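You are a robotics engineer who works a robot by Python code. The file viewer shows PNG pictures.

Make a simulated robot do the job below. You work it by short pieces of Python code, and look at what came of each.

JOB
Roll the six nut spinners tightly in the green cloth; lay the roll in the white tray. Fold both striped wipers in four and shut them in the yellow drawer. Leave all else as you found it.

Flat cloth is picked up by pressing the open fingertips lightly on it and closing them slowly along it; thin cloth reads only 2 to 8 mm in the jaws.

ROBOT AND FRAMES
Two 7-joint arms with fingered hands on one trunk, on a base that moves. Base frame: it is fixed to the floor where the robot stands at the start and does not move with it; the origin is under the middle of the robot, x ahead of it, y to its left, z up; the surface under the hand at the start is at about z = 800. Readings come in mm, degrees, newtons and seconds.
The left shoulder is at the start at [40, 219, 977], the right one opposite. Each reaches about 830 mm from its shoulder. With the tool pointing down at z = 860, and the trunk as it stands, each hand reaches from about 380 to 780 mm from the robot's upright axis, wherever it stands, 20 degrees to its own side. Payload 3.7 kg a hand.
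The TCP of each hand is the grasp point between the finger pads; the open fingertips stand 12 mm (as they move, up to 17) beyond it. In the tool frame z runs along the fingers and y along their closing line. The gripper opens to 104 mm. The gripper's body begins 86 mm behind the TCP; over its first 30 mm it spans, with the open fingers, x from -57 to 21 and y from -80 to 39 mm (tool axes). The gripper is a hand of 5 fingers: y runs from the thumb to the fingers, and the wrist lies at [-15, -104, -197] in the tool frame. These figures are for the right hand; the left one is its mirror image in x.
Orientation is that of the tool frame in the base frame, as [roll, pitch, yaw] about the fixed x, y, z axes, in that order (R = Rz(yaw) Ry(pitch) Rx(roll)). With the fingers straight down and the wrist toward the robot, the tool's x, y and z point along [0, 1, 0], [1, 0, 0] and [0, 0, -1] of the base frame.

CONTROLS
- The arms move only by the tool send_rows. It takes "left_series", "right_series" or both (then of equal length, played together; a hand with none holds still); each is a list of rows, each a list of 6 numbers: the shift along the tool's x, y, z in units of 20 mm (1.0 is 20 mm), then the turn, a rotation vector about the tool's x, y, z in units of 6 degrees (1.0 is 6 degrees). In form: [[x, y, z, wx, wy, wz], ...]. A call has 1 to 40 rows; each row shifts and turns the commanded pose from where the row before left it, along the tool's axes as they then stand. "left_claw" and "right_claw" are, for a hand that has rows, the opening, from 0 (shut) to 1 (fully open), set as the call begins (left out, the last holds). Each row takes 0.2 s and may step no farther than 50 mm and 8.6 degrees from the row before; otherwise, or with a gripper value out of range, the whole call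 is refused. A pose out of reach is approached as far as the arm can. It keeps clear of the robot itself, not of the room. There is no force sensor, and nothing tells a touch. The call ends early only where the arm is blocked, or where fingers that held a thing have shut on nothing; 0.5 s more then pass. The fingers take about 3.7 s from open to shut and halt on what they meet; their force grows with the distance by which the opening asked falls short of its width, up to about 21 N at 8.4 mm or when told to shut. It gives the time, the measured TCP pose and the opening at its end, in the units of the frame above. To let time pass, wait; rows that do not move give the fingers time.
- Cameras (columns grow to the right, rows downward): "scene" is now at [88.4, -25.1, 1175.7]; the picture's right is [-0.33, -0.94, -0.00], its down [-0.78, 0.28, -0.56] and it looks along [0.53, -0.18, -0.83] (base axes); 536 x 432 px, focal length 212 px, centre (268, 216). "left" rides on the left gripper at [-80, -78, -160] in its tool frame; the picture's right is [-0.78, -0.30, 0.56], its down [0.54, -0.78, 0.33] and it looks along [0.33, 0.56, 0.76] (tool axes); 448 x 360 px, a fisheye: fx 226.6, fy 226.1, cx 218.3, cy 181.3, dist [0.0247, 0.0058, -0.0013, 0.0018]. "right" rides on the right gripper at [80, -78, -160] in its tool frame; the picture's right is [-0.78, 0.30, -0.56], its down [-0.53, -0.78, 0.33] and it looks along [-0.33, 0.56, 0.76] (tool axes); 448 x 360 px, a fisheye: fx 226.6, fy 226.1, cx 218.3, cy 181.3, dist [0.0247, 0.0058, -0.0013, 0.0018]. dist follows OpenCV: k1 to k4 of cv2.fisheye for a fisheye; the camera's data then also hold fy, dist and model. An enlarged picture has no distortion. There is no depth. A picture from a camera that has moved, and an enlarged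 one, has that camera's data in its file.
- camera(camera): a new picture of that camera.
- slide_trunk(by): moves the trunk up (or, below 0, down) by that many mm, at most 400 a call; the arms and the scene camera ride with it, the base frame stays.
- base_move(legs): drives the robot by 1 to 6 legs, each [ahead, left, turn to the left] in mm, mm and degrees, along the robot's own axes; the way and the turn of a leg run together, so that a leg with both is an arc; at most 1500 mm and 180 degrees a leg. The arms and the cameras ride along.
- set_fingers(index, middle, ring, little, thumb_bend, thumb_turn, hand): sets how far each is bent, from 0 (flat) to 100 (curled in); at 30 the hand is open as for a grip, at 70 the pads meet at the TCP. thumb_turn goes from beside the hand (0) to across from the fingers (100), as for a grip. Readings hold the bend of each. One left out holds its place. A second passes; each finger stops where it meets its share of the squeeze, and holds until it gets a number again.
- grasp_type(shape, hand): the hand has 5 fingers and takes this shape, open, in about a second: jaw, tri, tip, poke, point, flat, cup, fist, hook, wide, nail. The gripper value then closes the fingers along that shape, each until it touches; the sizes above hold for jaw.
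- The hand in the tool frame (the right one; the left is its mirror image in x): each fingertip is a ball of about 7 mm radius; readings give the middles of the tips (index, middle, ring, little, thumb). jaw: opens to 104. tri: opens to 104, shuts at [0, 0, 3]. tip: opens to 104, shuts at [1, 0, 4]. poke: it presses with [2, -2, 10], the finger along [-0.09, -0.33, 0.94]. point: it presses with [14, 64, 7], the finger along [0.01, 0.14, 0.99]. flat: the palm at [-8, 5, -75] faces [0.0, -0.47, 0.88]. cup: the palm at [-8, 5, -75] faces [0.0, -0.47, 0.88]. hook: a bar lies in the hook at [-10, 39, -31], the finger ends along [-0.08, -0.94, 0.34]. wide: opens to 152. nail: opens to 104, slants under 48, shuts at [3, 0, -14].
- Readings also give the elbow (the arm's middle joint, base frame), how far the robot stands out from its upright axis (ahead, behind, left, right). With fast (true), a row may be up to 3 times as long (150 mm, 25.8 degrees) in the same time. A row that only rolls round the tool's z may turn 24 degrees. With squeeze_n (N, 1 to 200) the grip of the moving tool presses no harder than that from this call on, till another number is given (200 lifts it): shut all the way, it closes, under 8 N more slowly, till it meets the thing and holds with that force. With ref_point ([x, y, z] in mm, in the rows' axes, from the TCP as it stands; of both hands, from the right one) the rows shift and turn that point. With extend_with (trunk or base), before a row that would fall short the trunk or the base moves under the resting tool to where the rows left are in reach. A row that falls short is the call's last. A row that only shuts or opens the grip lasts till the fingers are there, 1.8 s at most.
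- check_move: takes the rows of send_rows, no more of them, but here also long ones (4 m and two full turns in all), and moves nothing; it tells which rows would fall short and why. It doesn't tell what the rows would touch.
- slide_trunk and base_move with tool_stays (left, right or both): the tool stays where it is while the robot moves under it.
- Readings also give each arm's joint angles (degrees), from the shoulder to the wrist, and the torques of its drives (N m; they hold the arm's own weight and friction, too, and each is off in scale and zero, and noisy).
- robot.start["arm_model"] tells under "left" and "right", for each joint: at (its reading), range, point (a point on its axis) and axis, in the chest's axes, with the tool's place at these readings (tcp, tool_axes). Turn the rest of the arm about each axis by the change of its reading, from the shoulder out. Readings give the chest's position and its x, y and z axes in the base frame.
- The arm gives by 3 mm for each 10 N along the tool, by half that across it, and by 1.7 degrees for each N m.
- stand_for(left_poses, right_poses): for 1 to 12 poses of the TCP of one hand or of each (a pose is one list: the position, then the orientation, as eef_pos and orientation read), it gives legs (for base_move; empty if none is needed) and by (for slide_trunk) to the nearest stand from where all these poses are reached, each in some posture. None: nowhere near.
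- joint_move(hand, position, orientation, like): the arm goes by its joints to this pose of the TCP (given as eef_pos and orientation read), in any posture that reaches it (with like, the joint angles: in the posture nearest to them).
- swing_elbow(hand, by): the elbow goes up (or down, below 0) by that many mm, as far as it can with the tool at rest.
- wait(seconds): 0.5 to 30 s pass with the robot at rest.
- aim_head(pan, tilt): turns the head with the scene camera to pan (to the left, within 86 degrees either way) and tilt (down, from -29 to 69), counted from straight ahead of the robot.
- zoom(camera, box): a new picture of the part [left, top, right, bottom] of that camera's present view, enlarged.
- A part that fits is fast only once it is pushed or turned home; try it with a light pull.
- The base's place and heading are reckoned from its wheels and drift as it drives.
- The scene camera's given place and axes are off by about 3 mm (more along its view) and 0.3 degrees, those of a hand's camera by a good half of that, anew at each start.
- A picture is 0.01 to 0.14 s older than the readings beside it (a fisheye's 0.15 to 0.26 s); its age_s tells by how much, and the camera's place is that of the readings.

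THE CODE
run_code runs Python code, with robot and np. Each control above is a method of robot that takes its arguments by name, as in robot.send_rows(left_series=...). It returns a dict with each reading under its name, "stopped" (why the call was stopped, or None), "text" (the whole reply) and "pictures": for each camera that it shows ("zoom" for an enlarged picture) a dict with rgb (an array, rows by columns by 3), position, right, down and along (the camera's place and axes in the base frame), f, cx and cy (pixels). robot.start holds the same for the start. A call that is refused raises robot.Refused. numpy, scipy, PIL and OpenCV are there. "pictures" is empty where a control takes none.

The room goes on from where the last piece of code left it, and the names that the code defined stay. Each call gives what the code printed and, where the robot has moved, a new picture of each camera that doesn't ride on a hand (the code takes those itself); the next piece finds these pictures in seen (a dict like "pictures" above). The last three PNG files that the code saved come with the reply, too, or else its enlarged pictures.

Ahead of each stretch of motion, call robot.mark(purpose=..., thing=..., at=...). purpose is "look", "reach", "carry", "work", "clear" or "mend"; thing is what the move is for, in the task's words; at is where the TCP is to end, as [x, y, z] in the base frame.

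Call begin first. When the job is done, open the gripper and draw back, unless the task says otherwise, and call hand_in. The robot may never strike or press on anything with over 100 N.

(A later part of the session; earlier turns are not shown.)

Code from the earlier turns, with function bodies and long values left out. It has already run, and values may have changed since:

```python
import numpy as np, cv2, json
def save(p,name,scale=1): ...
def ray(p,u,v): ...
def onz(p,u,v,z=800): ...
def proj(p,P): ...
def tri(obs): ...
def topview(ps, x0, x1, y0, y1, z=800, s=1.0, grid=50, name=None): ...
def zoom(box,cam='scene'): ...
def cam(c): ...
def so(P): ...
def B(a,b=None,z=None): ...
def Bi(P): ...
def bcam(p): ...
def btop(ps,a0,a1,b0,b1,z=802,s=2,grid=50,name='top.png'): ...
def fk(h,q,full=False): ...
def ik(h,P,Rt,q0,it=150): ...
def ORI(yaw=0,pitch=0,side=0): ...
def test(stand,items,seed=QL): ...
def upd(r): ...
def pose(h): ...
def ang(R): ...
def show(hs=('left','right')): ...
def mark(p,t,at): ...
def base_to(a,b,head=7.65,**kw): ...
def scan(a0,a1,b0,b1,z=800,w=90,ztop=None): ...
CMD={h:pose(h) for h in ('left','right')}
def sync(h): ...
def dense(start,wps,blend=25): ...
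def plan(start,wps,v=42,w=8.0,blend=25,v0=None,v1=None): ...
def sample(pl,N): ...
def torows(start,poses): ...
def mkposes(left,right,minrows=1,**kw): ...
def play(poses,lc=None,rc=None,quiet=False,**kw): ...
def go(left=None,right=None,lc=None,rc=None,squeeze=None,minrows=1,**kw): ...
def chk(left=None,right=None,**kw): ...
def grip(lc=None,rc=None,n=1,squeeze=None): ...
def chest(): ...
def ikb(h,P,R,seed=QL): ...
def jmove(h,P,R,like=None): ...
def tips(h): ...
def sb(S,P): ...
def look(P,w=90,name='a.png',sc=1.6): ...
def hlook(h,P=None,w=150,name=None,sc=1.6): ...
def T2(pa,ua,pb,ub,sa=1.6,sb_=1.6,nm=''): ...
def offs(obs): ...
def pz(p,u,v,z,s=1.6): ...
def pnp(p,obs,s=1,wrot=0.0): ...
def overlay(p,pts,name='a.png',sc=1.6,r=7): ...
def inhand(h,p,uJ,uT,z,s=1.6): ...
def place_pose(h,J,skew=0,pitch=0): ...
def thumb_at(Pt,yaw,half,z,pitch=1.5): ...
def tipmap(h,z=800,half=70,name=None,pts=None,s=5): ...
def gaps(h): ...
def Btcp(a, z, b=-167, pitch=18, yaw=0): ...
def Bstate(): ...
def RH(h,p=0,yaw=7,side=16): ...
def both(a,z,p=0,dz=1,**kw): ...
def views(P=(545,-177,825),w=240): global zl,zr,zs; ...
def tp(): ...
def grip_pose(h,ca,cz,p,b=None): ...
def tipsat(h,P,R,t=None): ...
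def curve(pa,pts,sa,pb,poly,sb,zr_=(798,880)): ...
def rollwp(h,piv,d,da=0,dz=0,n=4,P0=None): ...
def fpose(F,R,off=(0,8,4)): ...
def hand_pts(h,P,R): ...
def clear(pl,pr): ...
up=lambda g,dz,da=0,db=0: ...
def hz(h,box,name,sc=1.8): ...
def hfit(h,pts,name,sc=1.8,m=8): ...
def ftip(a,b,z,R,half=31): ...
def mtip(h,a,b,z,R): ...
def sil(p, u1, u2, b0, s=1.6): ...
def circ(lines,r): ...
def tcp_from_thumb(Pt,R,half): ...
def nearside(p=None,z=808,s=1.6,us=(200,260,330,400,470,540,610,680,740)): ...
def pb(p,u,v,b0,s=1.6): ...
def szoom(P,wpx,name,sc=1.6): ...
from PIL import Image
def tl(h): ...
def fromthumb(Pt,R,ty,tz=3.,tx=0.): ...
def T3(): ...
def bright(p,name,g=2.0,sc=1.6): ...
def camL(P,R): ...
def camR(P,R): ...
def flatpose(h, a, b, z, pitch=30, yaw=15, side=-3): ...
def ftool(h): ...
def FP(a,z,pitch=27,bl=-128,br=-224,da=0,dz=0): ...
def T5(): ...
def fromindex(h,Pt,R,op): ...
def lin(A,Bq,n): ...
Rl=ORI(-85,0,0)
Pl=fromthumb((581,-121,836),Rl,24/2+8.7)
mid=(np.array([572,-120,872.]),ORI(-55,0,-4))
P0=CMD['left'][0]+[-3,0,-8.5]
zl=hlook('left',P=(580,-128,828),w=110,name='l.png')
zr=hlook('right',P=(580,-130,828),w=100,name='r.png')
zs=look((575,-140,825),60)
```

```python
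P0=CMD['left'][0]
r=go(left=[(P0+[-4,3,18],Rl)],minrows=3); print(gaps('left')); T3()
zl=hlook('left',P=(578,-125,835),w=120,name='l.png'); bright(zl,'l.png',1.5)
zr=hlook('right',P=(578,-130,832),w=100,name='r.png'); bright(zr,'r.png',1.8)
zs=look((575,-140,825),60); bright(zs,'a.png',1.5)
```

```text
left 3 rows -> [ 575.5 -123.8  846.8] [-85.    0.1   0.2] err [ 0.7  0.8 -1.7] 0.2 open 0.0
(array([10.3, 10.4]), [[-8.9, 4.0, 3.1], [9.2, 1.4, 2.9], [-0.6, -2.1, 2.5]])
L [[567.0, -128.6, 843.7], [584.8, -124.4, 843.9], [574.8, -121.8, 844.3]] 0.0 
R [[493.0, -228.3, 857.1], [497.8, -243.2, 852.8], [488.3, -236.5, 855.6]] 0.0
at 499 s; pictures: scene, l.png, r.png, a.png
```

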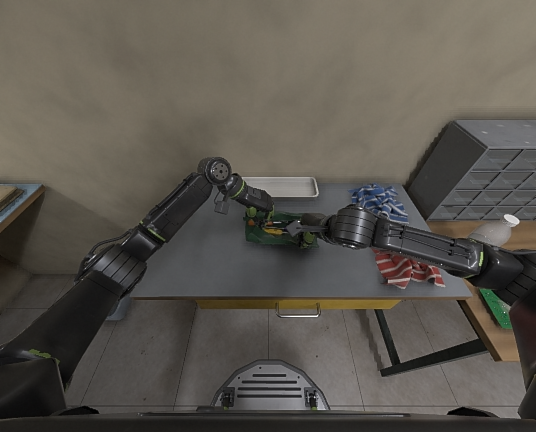

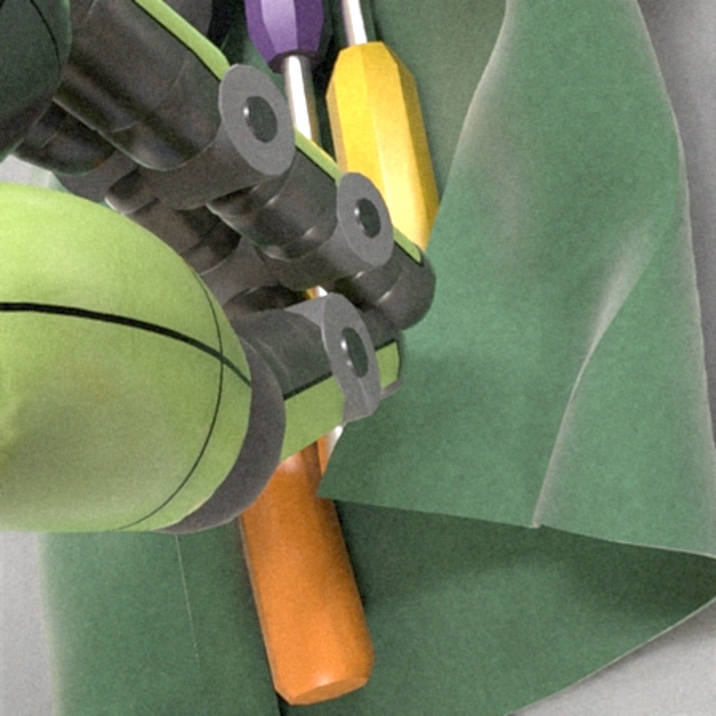

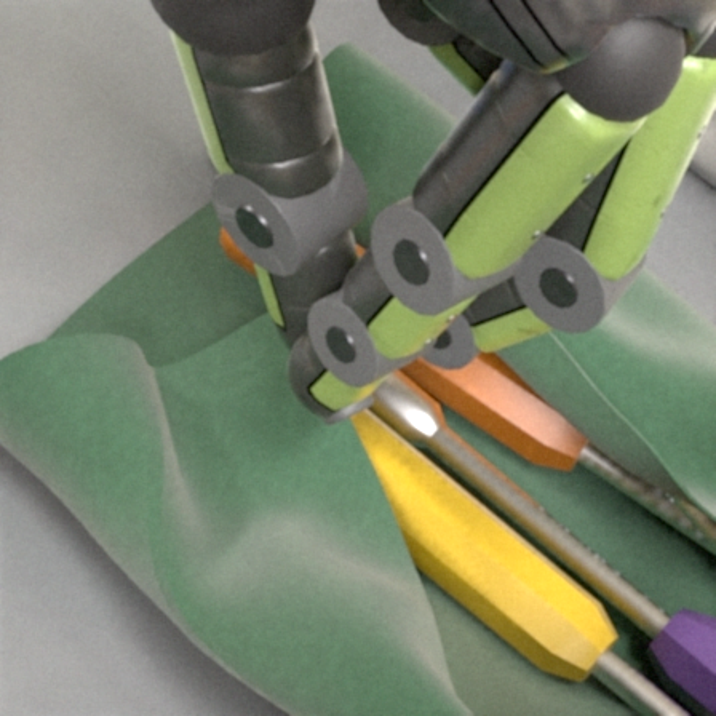

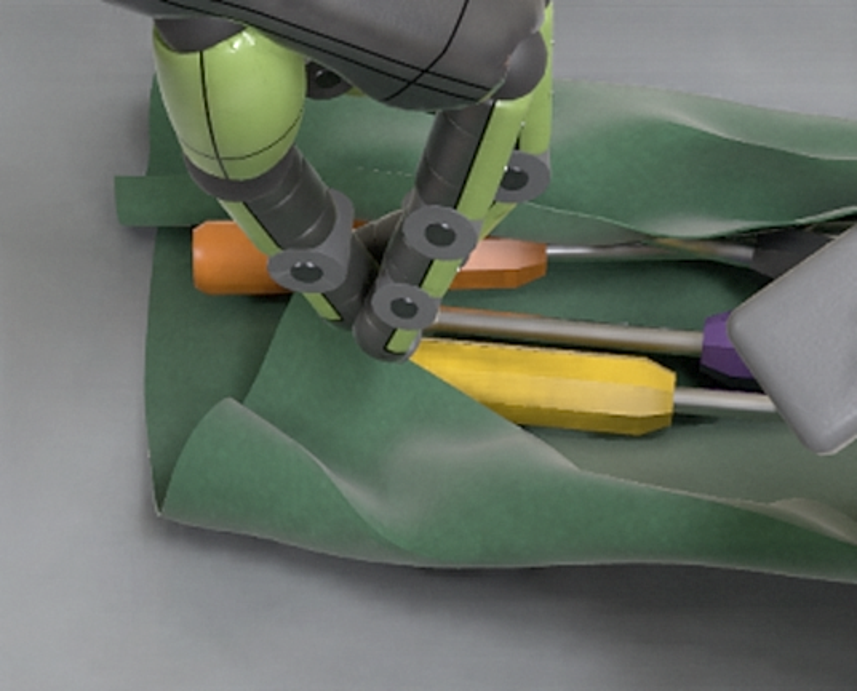

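```python
Pl=fromthumb((577.5,-121,823.5),Rl,24/2+8.7)
mark('mend','green cloth: pinch the left corner',Pl)
r=go(left=[(Pl+[0,0,16],Rl)],lc=24,minrows=5)
r=go(left=[(Pl,Rl)],minrows=3); T3()
zl=hlook('left',P=(580,-135,822),w=110,name='l.png'); bright(zl,'l.png',1.5)
zr=hlook('right',P=(580,-135,825),w=100,name='r.png'); bright(zr,'r.png',1.8)
zs=look((575,-140,825),60); bright(zs,'a.png',1.5)
```

```text
left 5 rows -> [ 580.8 -141.2  841. ] [-85.    0.1   0.2] err [ 1.5  0.5 -1.5] 0.2 open 24.2
left 3 rows -> [ 579.9 -141.6  827.9] [-85.1   0.2   0.2] err [0.6 0.1 1.4] 0.3 open 24.6
L [[572.4, -161.1, 823.7], [589.8, -160.1, 824.0], [577.9, -121.7, 825.3]] 24.6 
R [[492.8, -228.3, 857.2], [497.6, -243.2, 852.9], [488.1, -236.5, 855.7]] 0.0
at 501 s; pictures: scene, l.png, r.png, a.png
```

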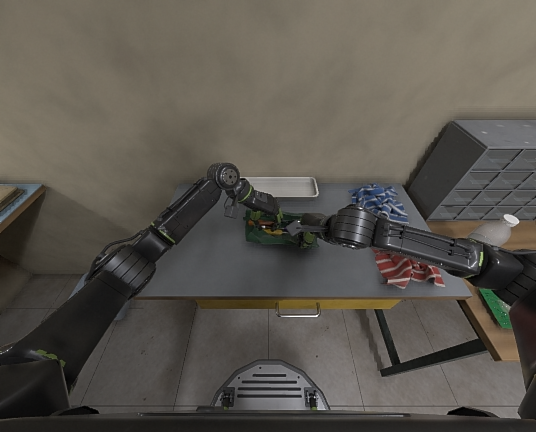

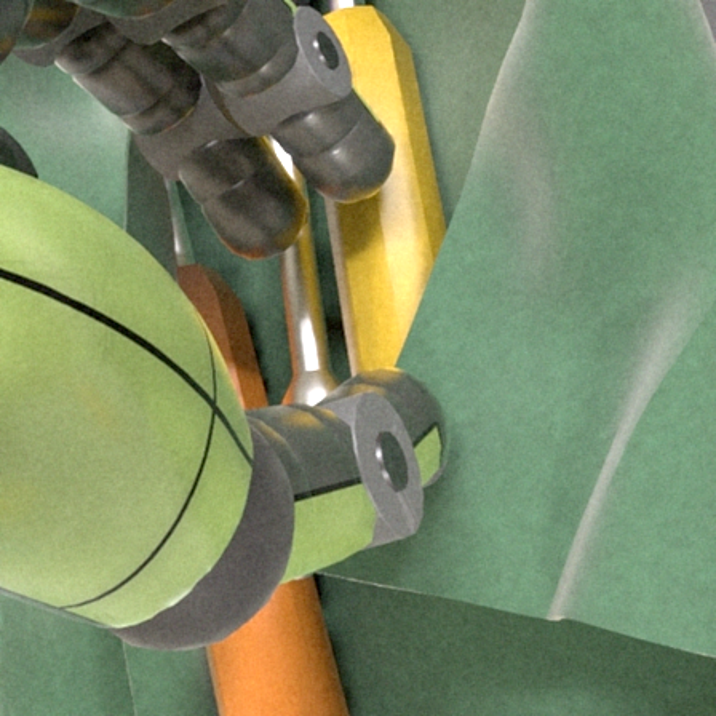

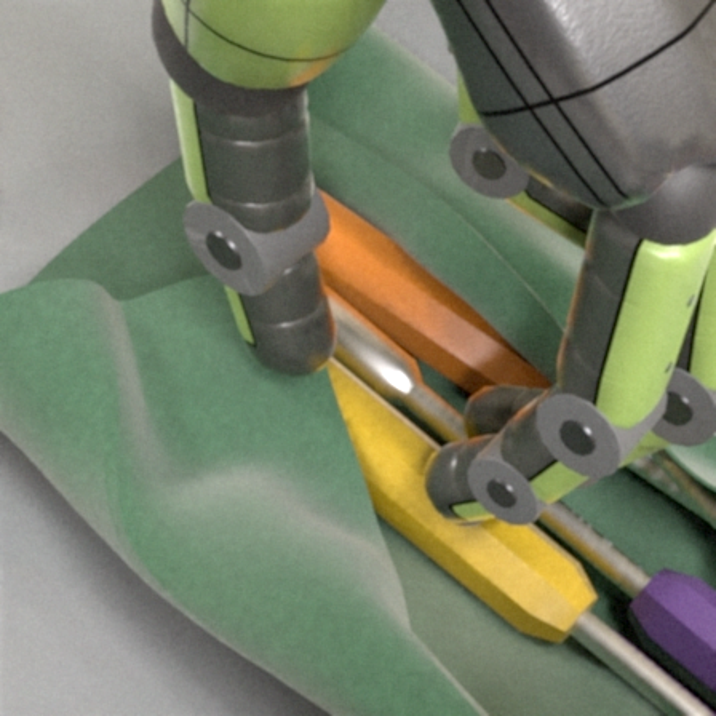

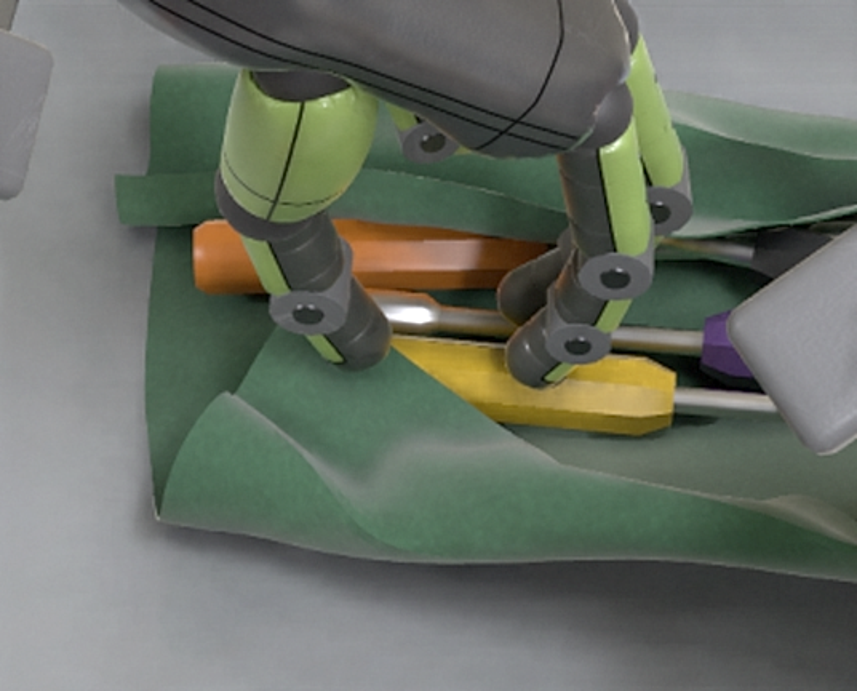

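```python
P0=CMD['left'][0]
r=go(left=[(P0+[-1,14,0.8],Rl)],lc=0,squeeze=18,minrows=6); print(gaps('left')); T3()
P0=CMD['left'][0]
r=go(left=[(P0+[-6,4,20],Rl)],minrows=3); print(gaps('left')); T3()
zl=hlook('left',P=(575,-125,835),w=120,name='l.png'); bright(zl,'l.png',1.5)
zr=hlook('right',P=(575,-130,832),w=100,name='r.png'); bright(zr,'r.png',1.8)
zs=look((575,-140,825),60); bright(zs,'a.png',1.5)
```

```text
left 6 rows -> [ 579.3 -128.3  829.1] [-85.    0.3   0.3] err [ 1.  -0.6  1.8] 0.4 open 0.0
(array([12.6, 12.5]), [[-10.2, 2.6, 4.8], [7.8, 2.6, 5.8], [-1.1, -6.1, 4.7]])
L [[569.4, -131.8, 824.3], [587.3, -130.2, 823.4], [577.7, -122.3, 824.4]] 0.0 
R [[492.7, -228.4, 857.3], [497.4, -243.3, 853.0], [488.0, -236.6, 855.8]] 0.0
left 3 rows -> [ 573.2 -123.1  845.4] [-85.    0.1   0.2] err [ 0.9  0.5 -1.9] 0.2 open 0.0
(array([11.5, 11.2]), [[-10.4, 3.7, 4.0], [8.8, 1.1, 4.0], [-1.4, -3.4, 3.1]])
L [[563.2, -127.7, 841.4], [582.1, -123.4, 841.4], [571.5, -119.8, 842.3]] 0.0 
R [[493.0, -228.2, 857.1], [497.8, -243.1, 852.8], [488.4, -236.4, 855.6]] 0.0
at 505 s; pictures: scene, l.png, r.png, a.png
```

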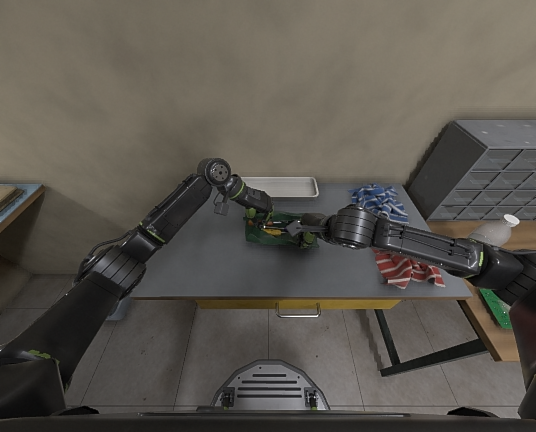

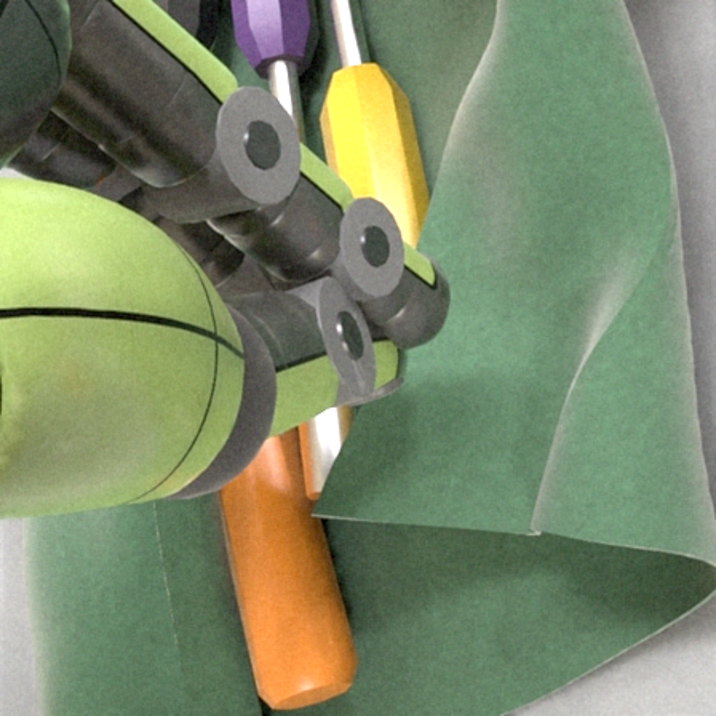

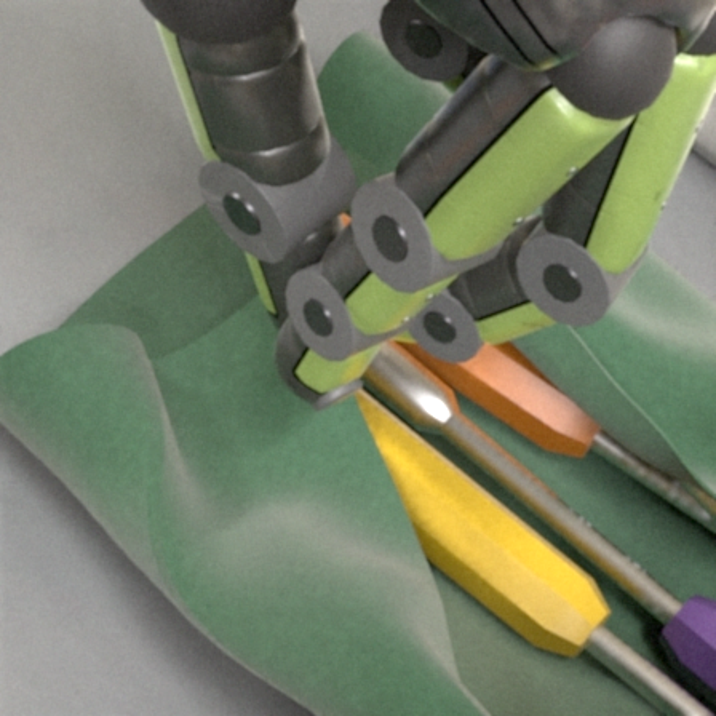

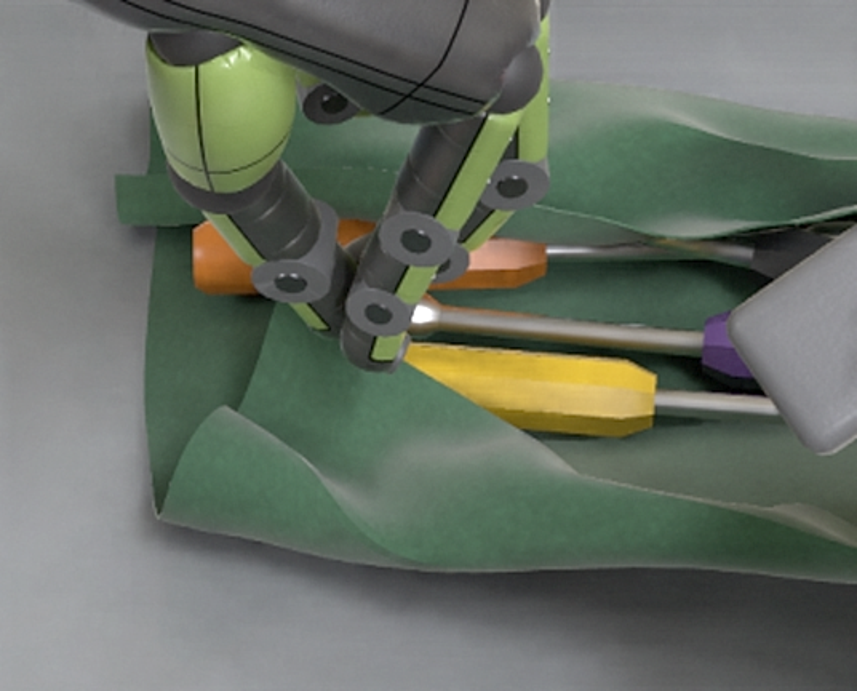

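```python
mark('mend','green cloth: stroke the corner flat',(472,-75,815))
r=go(left=[((573,-110,829.5),Rl)],right=[((486,-238,828),ORI(7,0,10))],minrows=4); T3()
r=go(left=[((562,-105,826),Rl),((552,-101,816),Rl),((515,-88,815.5),ORI(-75,0,0))],right=[((484,-238,816),ORI(7,0,10))],minrows=8); T3(); print(gaps('right'))
zl=hlook('left',P=(520,-105,815),w=150,name='l.png'); bright(zl,'l.png',1.5)
zr=hlook('right',P=(520,-130,815),w=170,name='r.png'); bright(zr,'r.png',1.8)
zs=look((550,-165,815),110); bright(zs,'a.png',1.5)
```

```text
left 4 rows -> [ 573.6 -110.1  828.1] [-85.    0.1   0.2] err [ 0.6 -0.1 -1.4] 0.2 open 0.0
right 4 rows -> [ 488.8 -237.1  829.4] [6.6 0.  9.9] err [2.8 0.9 1.4] 0.4 open 0.0
L [[562.4, -109.7, 824.5], [583.4, -107.5, 825.0], [572.3, -114.2, 828.3]] 0.0 
R [[486.9, -228.8, 827.5], [491.7, -243.7, 823.2], [482.2, -237.0, 826.0]] 0.0
left 8 rows -> [515.1 -87.9 813.8] [-75.    0.1   0.1] err [ 0.1  0.1 -1.7] 0.1 open 0.0
right 8 rows -> [ 487.5 -235.9  817.3] [6.8 0.  9.9] err [3.5 2.1 1.3] 0.3 open 0.0
L [[503.9, -91.9, 809.8], [522.4, -83.4, 811.4], [513.4, -93.6, 813.4]] 0.0 
R [[485.6, -227.6, 815.4], [490.4, -242.5, 811.1], [481.0, -235.9, 813.9]] 0.0
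(array([ 9.6, 11.9]), [[8.0, -0.9, 3.3], [-7.9, 2.1, 4.9], [0.2, -6.5, 3.5]])
at 509 s; pictures: scene, l.png, r.png, a.png
```

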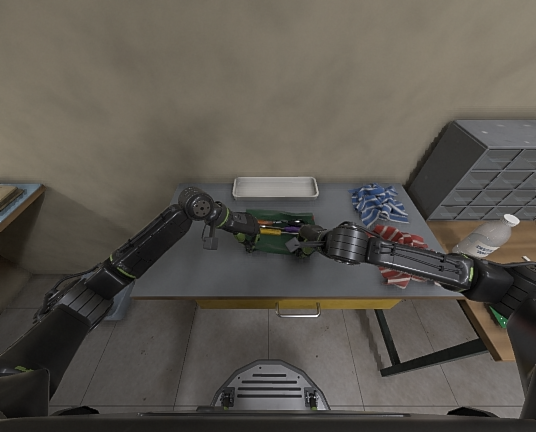

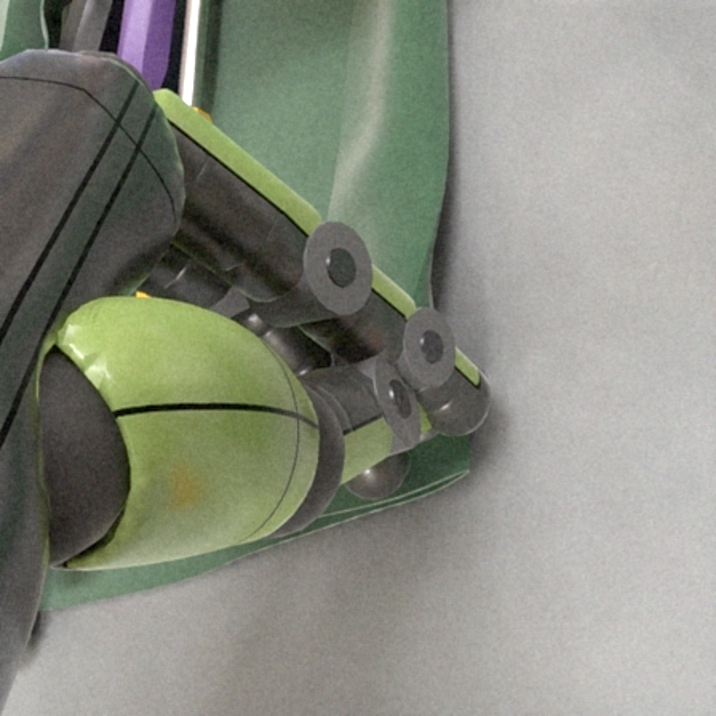

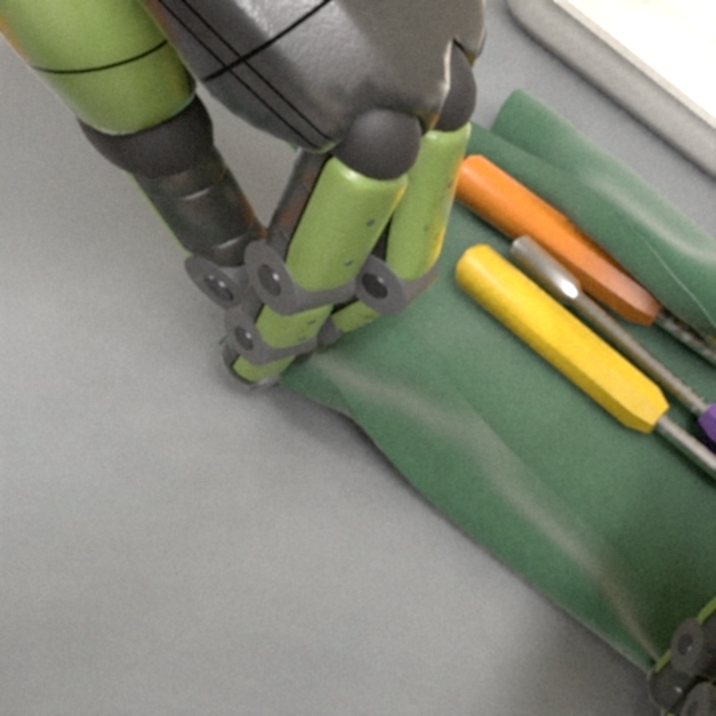

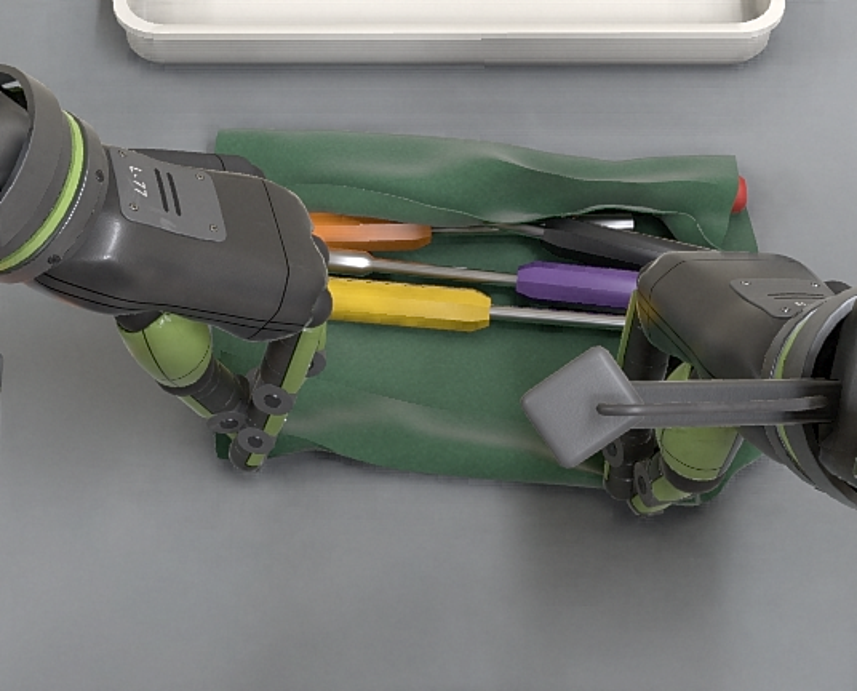

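```python
r=go(left=[((512,-87,813.8),ORI(-75,0,0)),((472,-80,813.8),ORI(-70,0,0))],minrows=5); T3()
zl=hlook('left',P=(490,-100,815),w=150,name='l.png'); bright(zl,'l.png',1.5)
zr=hlook('right',P=(490,-130,815),w=170,name='r.png'); bright(zr,'r.png',1.8)
zs=look((550,-165,815),110); bright(zs,'a.png',1.5)
```

```text
left 5 rows -> [472.2 -80.3 812.1] [-70.    0.3   0.1] err [ 0.2 -0.3 -1.7] 0.3 open 0.0
L [[463.9, -88.0, 807.9], [480.7, -76.3, 809.7], [472.5, -83.9, 812.5]] 0.0 
R [[485.5, -227.6, 815.4], [490.3, -242.5, 811.1], [480.9, -235.9, 813.9]] 0.0
at 511 s; pictures: scene, l.png, r.png, a.png
```

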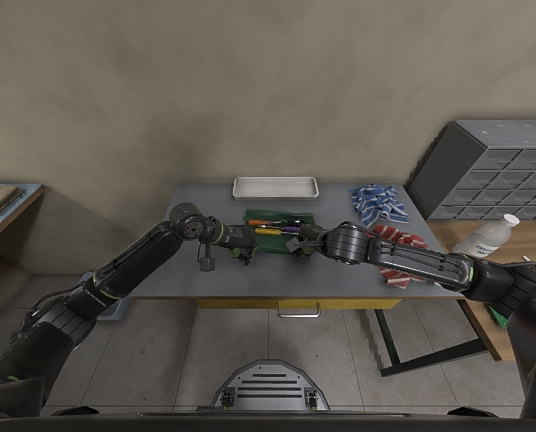

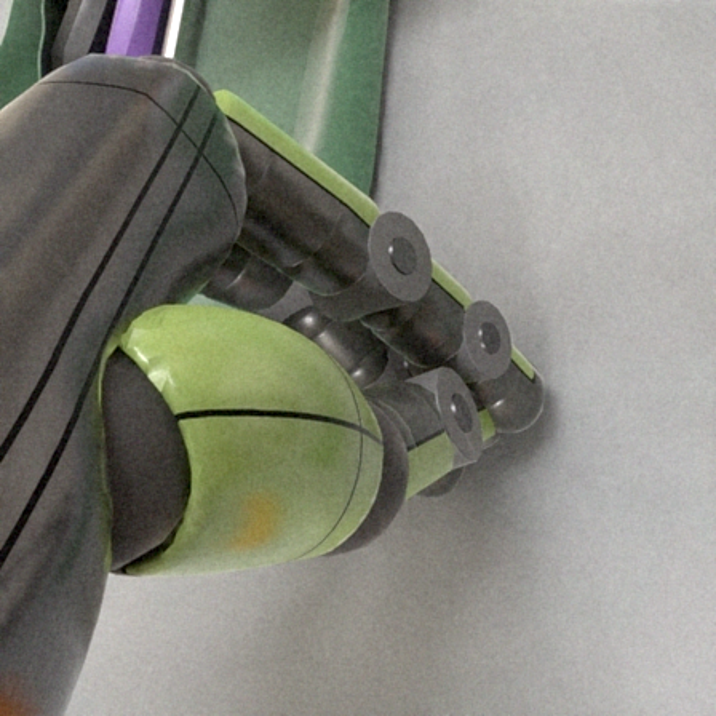

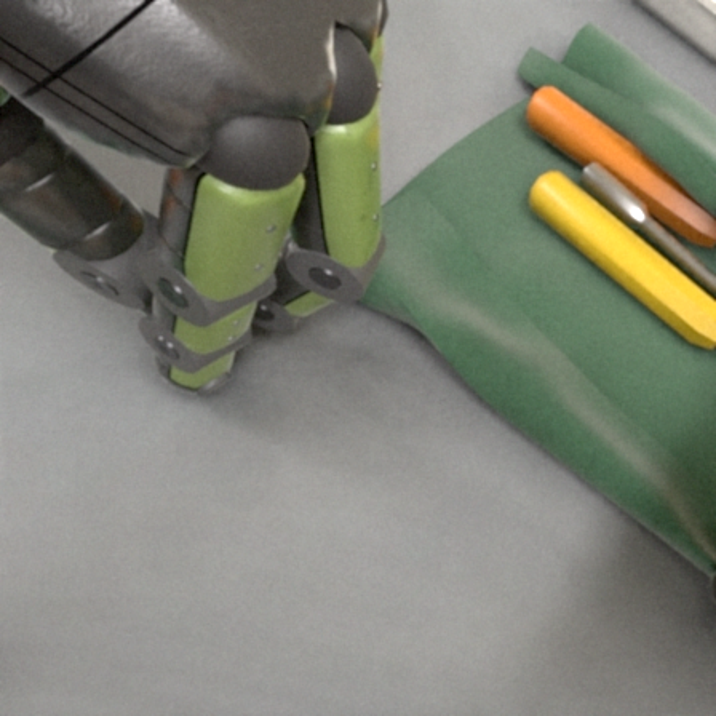

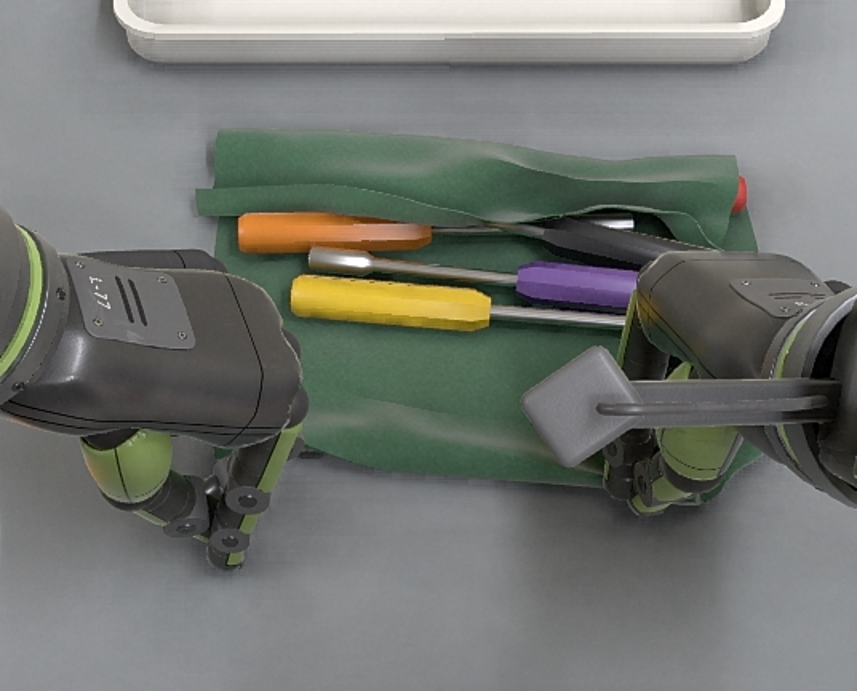

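```python
mark('reach','green cloth: far flap',(620,-300,885))
r=go(left=[((478,-72,840),ORI(-62,0,0))],right=[((482,-238,820),ORI(7,0,10))],lc=36,rc=36,minrows=5)
r=go(left=[((560,-50,885),ORI(-35,5,-4)),((630,-55,885),ORI(-15,5,-6))],right=[((482,-242,850),ORI(7,0,10)),((550,-285,885),ORI(10,5,8)),((625,-310,885),ORI(13,5,6))]); T3()
zl=hlook('left',P=(610,-175,815),w=230,name='l.png'); bright(zl,'l.png',1.5)
zr=hlook('right',P=(610,-190,815),w=230,name='r.png'); bright(zr,'r.png',1.8)
zs=look((585,-180,815),100); bright(zs,'a.png',1.5)
```

```text
left 5 rows -> [478.7 -72.2 837.9] [-62.    0.    0.3] err [ 0.7 -0.2 -2.1] 0.3 open 37.4
right 5 rows -> [ 484.8 -236.4  820.6] [6.6 0.  9.9] err [2.8 1.6 0.6] 0.4 open 36.3
left 6 rows -> [631.1 -54.2 882.6] [-14.9   5.1  -6. ] err [ 1.1  0.8 -2.4] 0.1 open 35.9
right 6 rows -> [ 628.4 -308.7  884.7] [12.8  4.9  5.8] err [ 3.4  1.3 -0.3] 0.3 open 36.3
L [[653.3, -69.7, 881.8], [658.6, -52.4, 879.5], [606.4, -47.1, 877.5]] 35.9 
R [[650.7, -293.7, 883.8], [655.1, -310.7, 882.1], [602.7, -314.0, 879.7]] 36.3
at 515 s; pictures: scene, l.png, r.png, a.png
```

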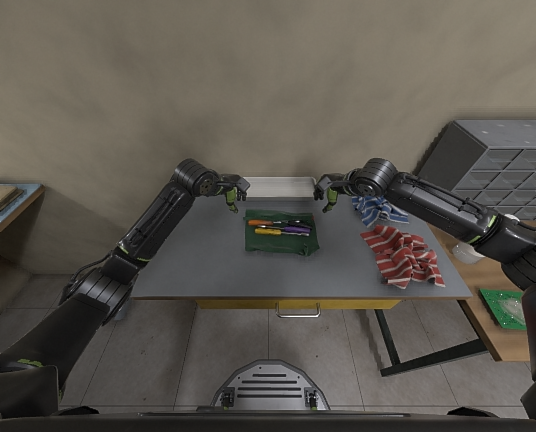

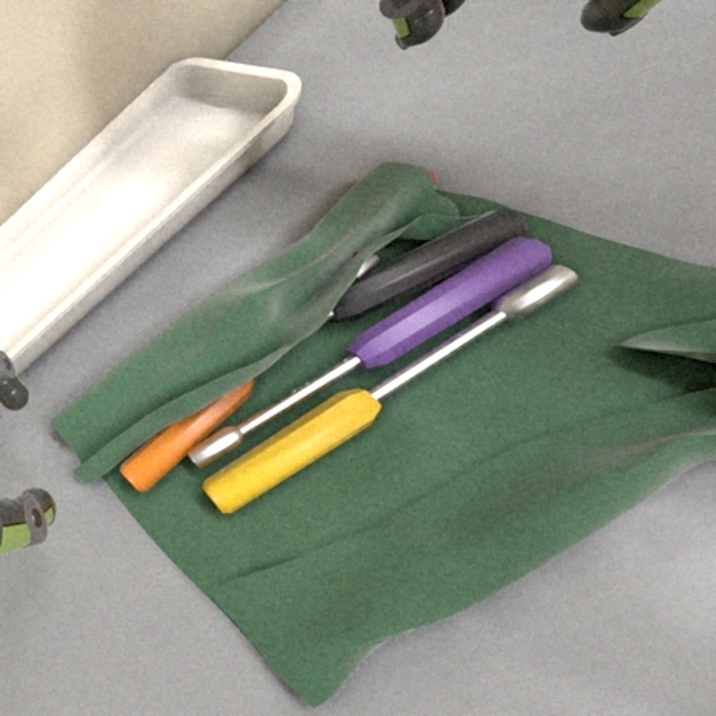

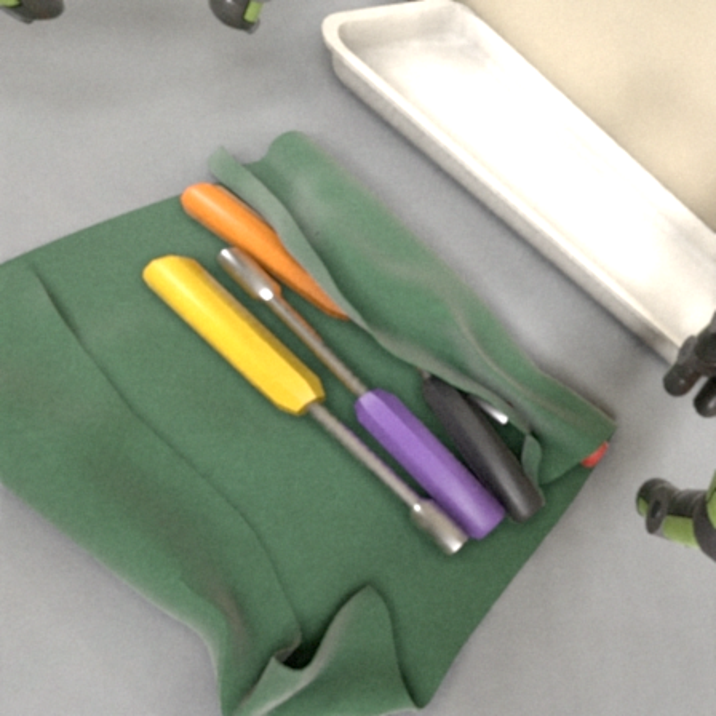

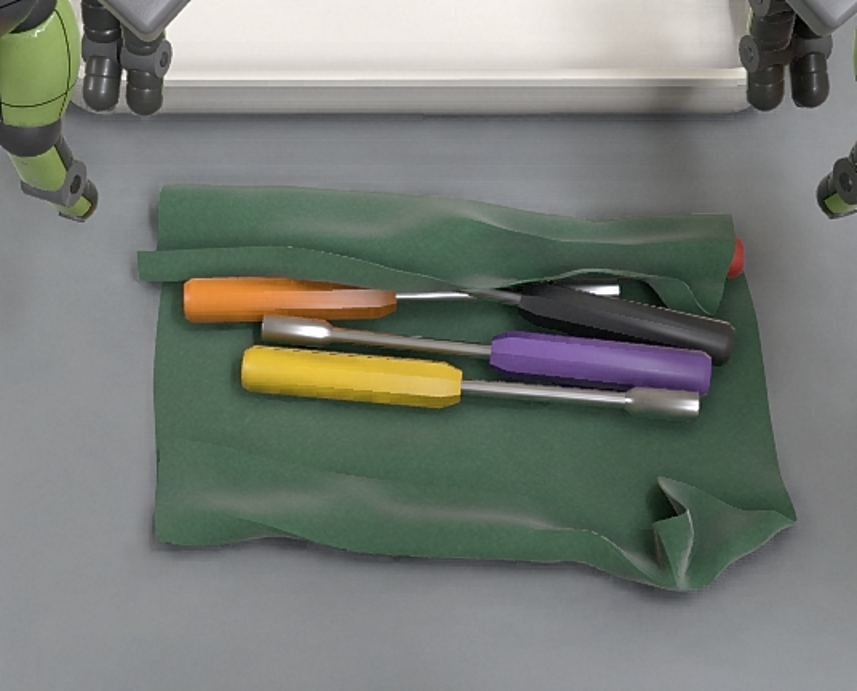

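```python
btop(zs,460,740,-340,-40,z=811,s=3,grid=20,name='a.png')
im=np.array(Image.open('a.png')).astype(float); Image.fromarray(np.clip(im*1.5,0,255).astype('uint8')).save('a.png')
zl2=hlook('left',P=(640,-120,815),w=120,name='l.png'); bright(zl2,'l.png',1.5)
zr2=hlook('right',P=(630,-250,815),w=120,name='r.png'); bright(zr2,'r.png',1.8)
im=Image.open('a.png'); im.save('a.png')
```

```text
at 515 s; pictures: l.png, r.png, a.png
```

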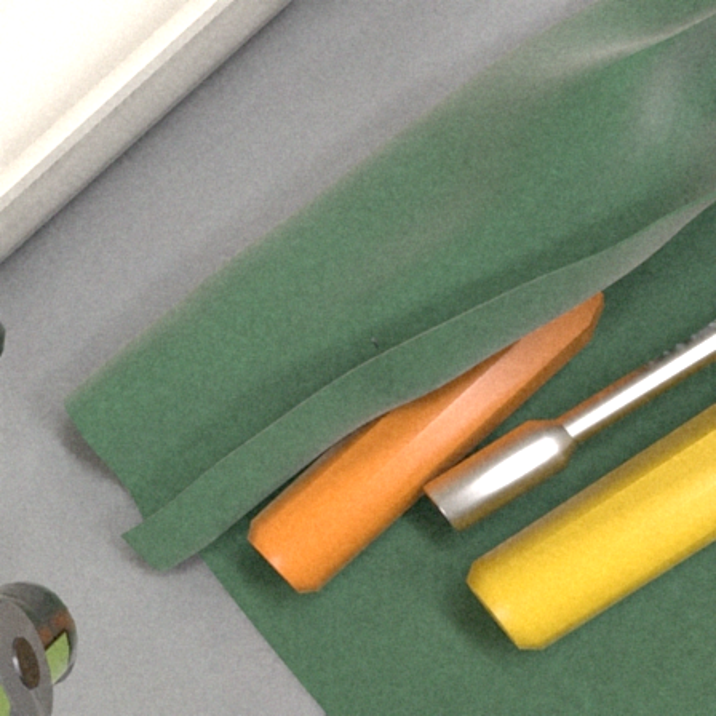

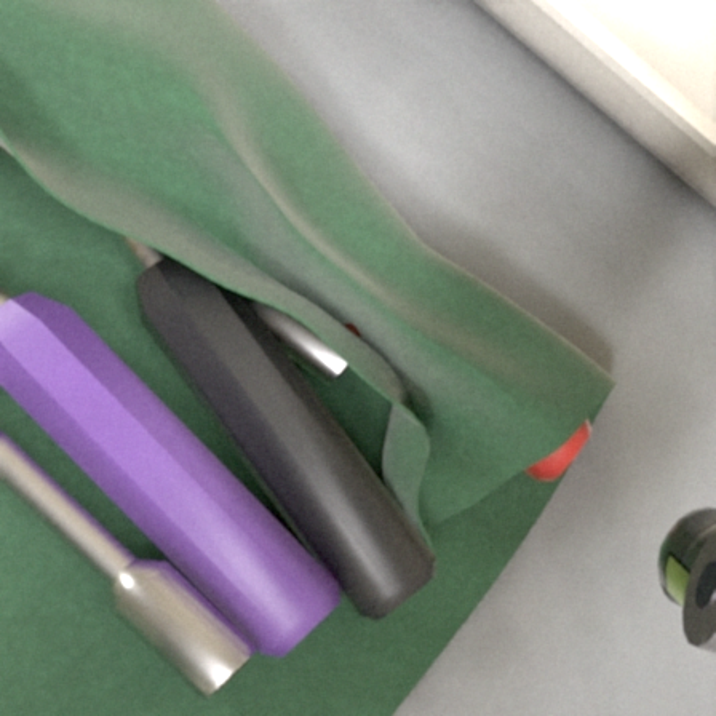

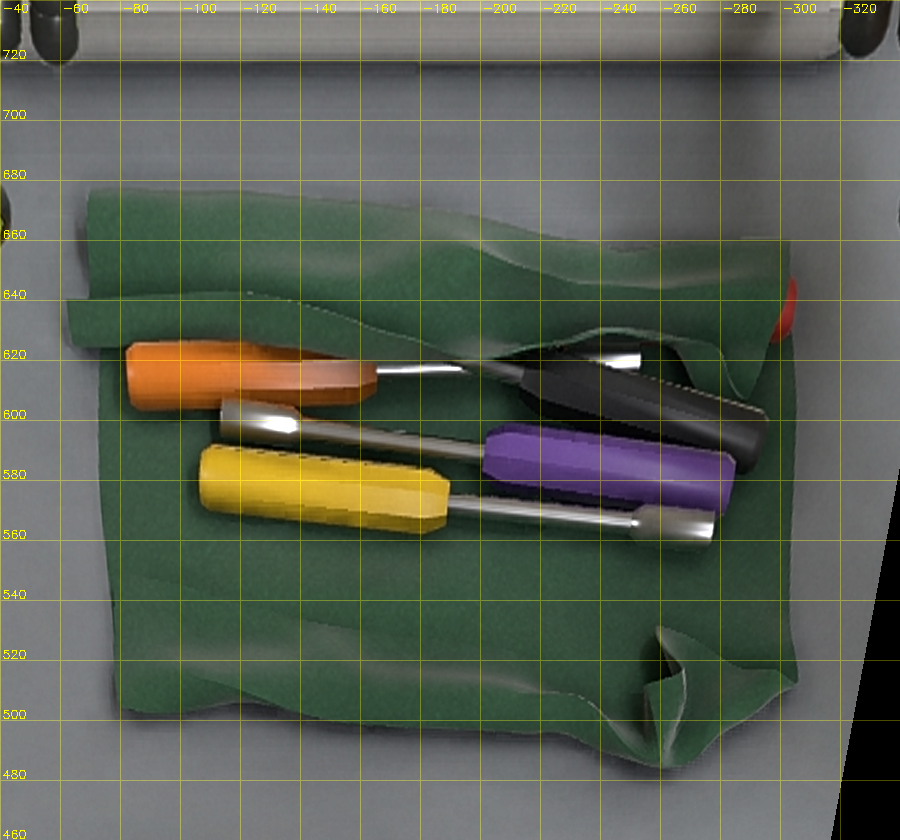

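```python
zs2=look((630,-245,815),50); bright(zs2,'a.png',1.6)
zl3=hlook('left',P=(630,-245,815),w=80,name='l.png'); bright(zl3,'l.png',1.5)
bright(zr2,'r.png',1.8)
```

```text
at 515 s; pictures: a.png, l.png, r.png
```

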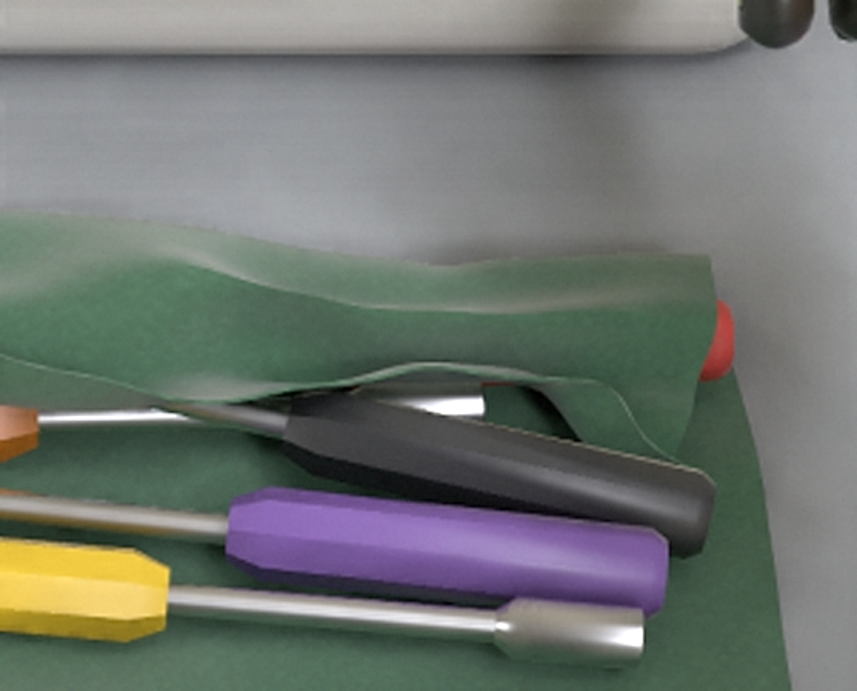

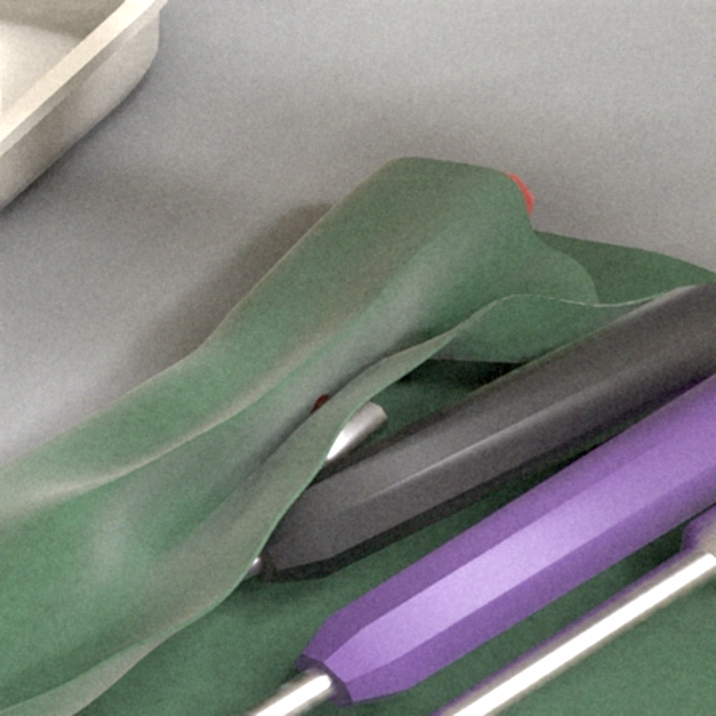

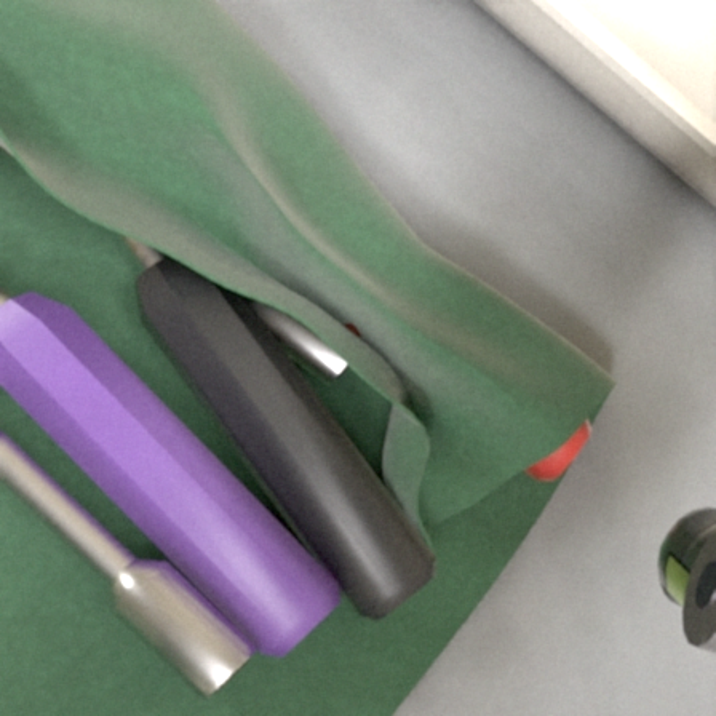

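```python
T2(zl3,(315,682),zs2,(228,528),nm='purple neck'); T2(zl3,(377,415),zs2,(484,402),nm='orange socket end')
T2(zl3,(505,297),zs2,(603,381),nm='edge kink'); T2(zl3,(458,328),zs2,(545,376),nm='edge'); T2(zl3,(350,420),zs2,(425,366),nm='edge top')
T2(zl3,(400,158),zs2,(709,256),nm='bight R'); T2(zl3,(215,605),zs2,(230,400),nm='edge mid')
print('R at known z:', pz(zr2,228,672,808).round(1), pz(zs2,642,632,808).round(1), '|', pz(zr2,340,368,807).round(1), pz(zs2,484,402,807).round(1),'|',pz(zr2,560,452,811).round(1),pz(zs2,728,340,811).round(1))
zs3=look((635,-115,815),50)
T2(zl2,(122,535),zs,(137,252),nm='left hem corner'); T2(zl2,(160,572),zs,(140,281),nm='left hem fold'); T2(zl2,(375,345),zs,(290,248),nm='left edge pt'); T2(zl2,(68,405),zs,(161,187),nm='left bight')
bright(zs3,'a.png',1.6)
```

```text
purple neck [ 591.4 -201.2  807.2] [0.8 0.8]
orange socket end [ 621.6 -253.1  808. ] [1.5 1.5]
edge kink [ 617.7 -275.   819.7] [0.9 0.9]
edge [ 617.5 -263.7  822.2] [0.3 0.3]
edge top [ 618.  -239.7  823.3] [1.4 1.4]
bight R [ 656.2 -302.1  814.1] [0.6 0.6]
edge mid [ 610.4 -200.4  820.3] [3.1 3.1]
R at known z: [ 565.2 -267.4  808. ] [ 566.6 -278.2  808. ] | [ 621.1 -243.8  807. ] [ 624.1 -254.3  807. ] | [ 635.3 -290.8  811. ] [ 637.  -303.9  811. ]
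left hem corner [641.3 -61.9 809.3] [0.2 0.2]
left hem fold [633.1 -62.8 801. ] [0.1 0.1]
left edge pt [ 626.5 -124.9  829. ] [0.9 0.9]
left bight [670.  -70.7 817.2] [0.7 0.7]
at 515 s; pictures: a.png
```

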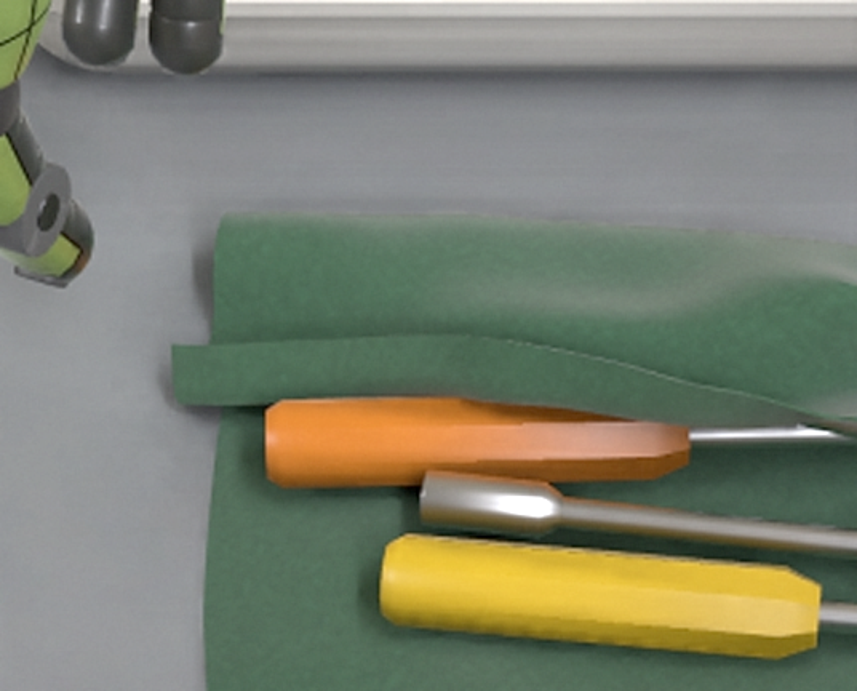

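```python
Rr=ORI(13,0,0); Rl=ORI(-8,0,0)
Pr=fromindex('right',(634,-311,813.5),Rr,36); Pl=np.array([628.,-133,845])
mark('reach','red nut spinner: push it in from the edge',Pr)
print(Pr,clear((Pl,Rl),(Pr+[0,30,0],Rr)))
r=go(left=[((629,-110,875),Rl),(Pl,Rl)],right=[(Pr+[3,-4,35],Rr),(Pr,Rr)],lc=18,minrows=6); T3()
zl=hlook('left',P=(628,-133,828),w=90,name='l.png'); bright(zl,'l.png',1.5)
zr=hlook('right',P=(630,-295,815),w=110,name='r.png'); bright(zr,'r.png',1.8)
zs=look((620,-215,815),90); bright(zs,'a.png',1.5)
```

```text
[ 609.3340256  -322.85241354  817.        ] -5.62572135493275
left 6 rows -> [ 629.1 -133.2  843.1] [-7.9  0.2 -0.1] err [ 1.1 -0.2 -1.9] 0.2 open 19.9
right 6 rows -> [ 612.4 -322.2  817.6] [13.  -0.3 -0.2] err [3.  0.7 0.6] 0.4 open 36.3
L [[644.4, -144.0, 838.8], [646.3, -125.6, 839.2], [612.4, -130.1, 840.0]] 19.9 
R [[634.5, -307.4, 813.4], [638.9, -324.6, 813.6], [586.4, -328.0, 814.9]] 36.3
at 517 s; pictures: scene, l.png, r.png, a.png
```

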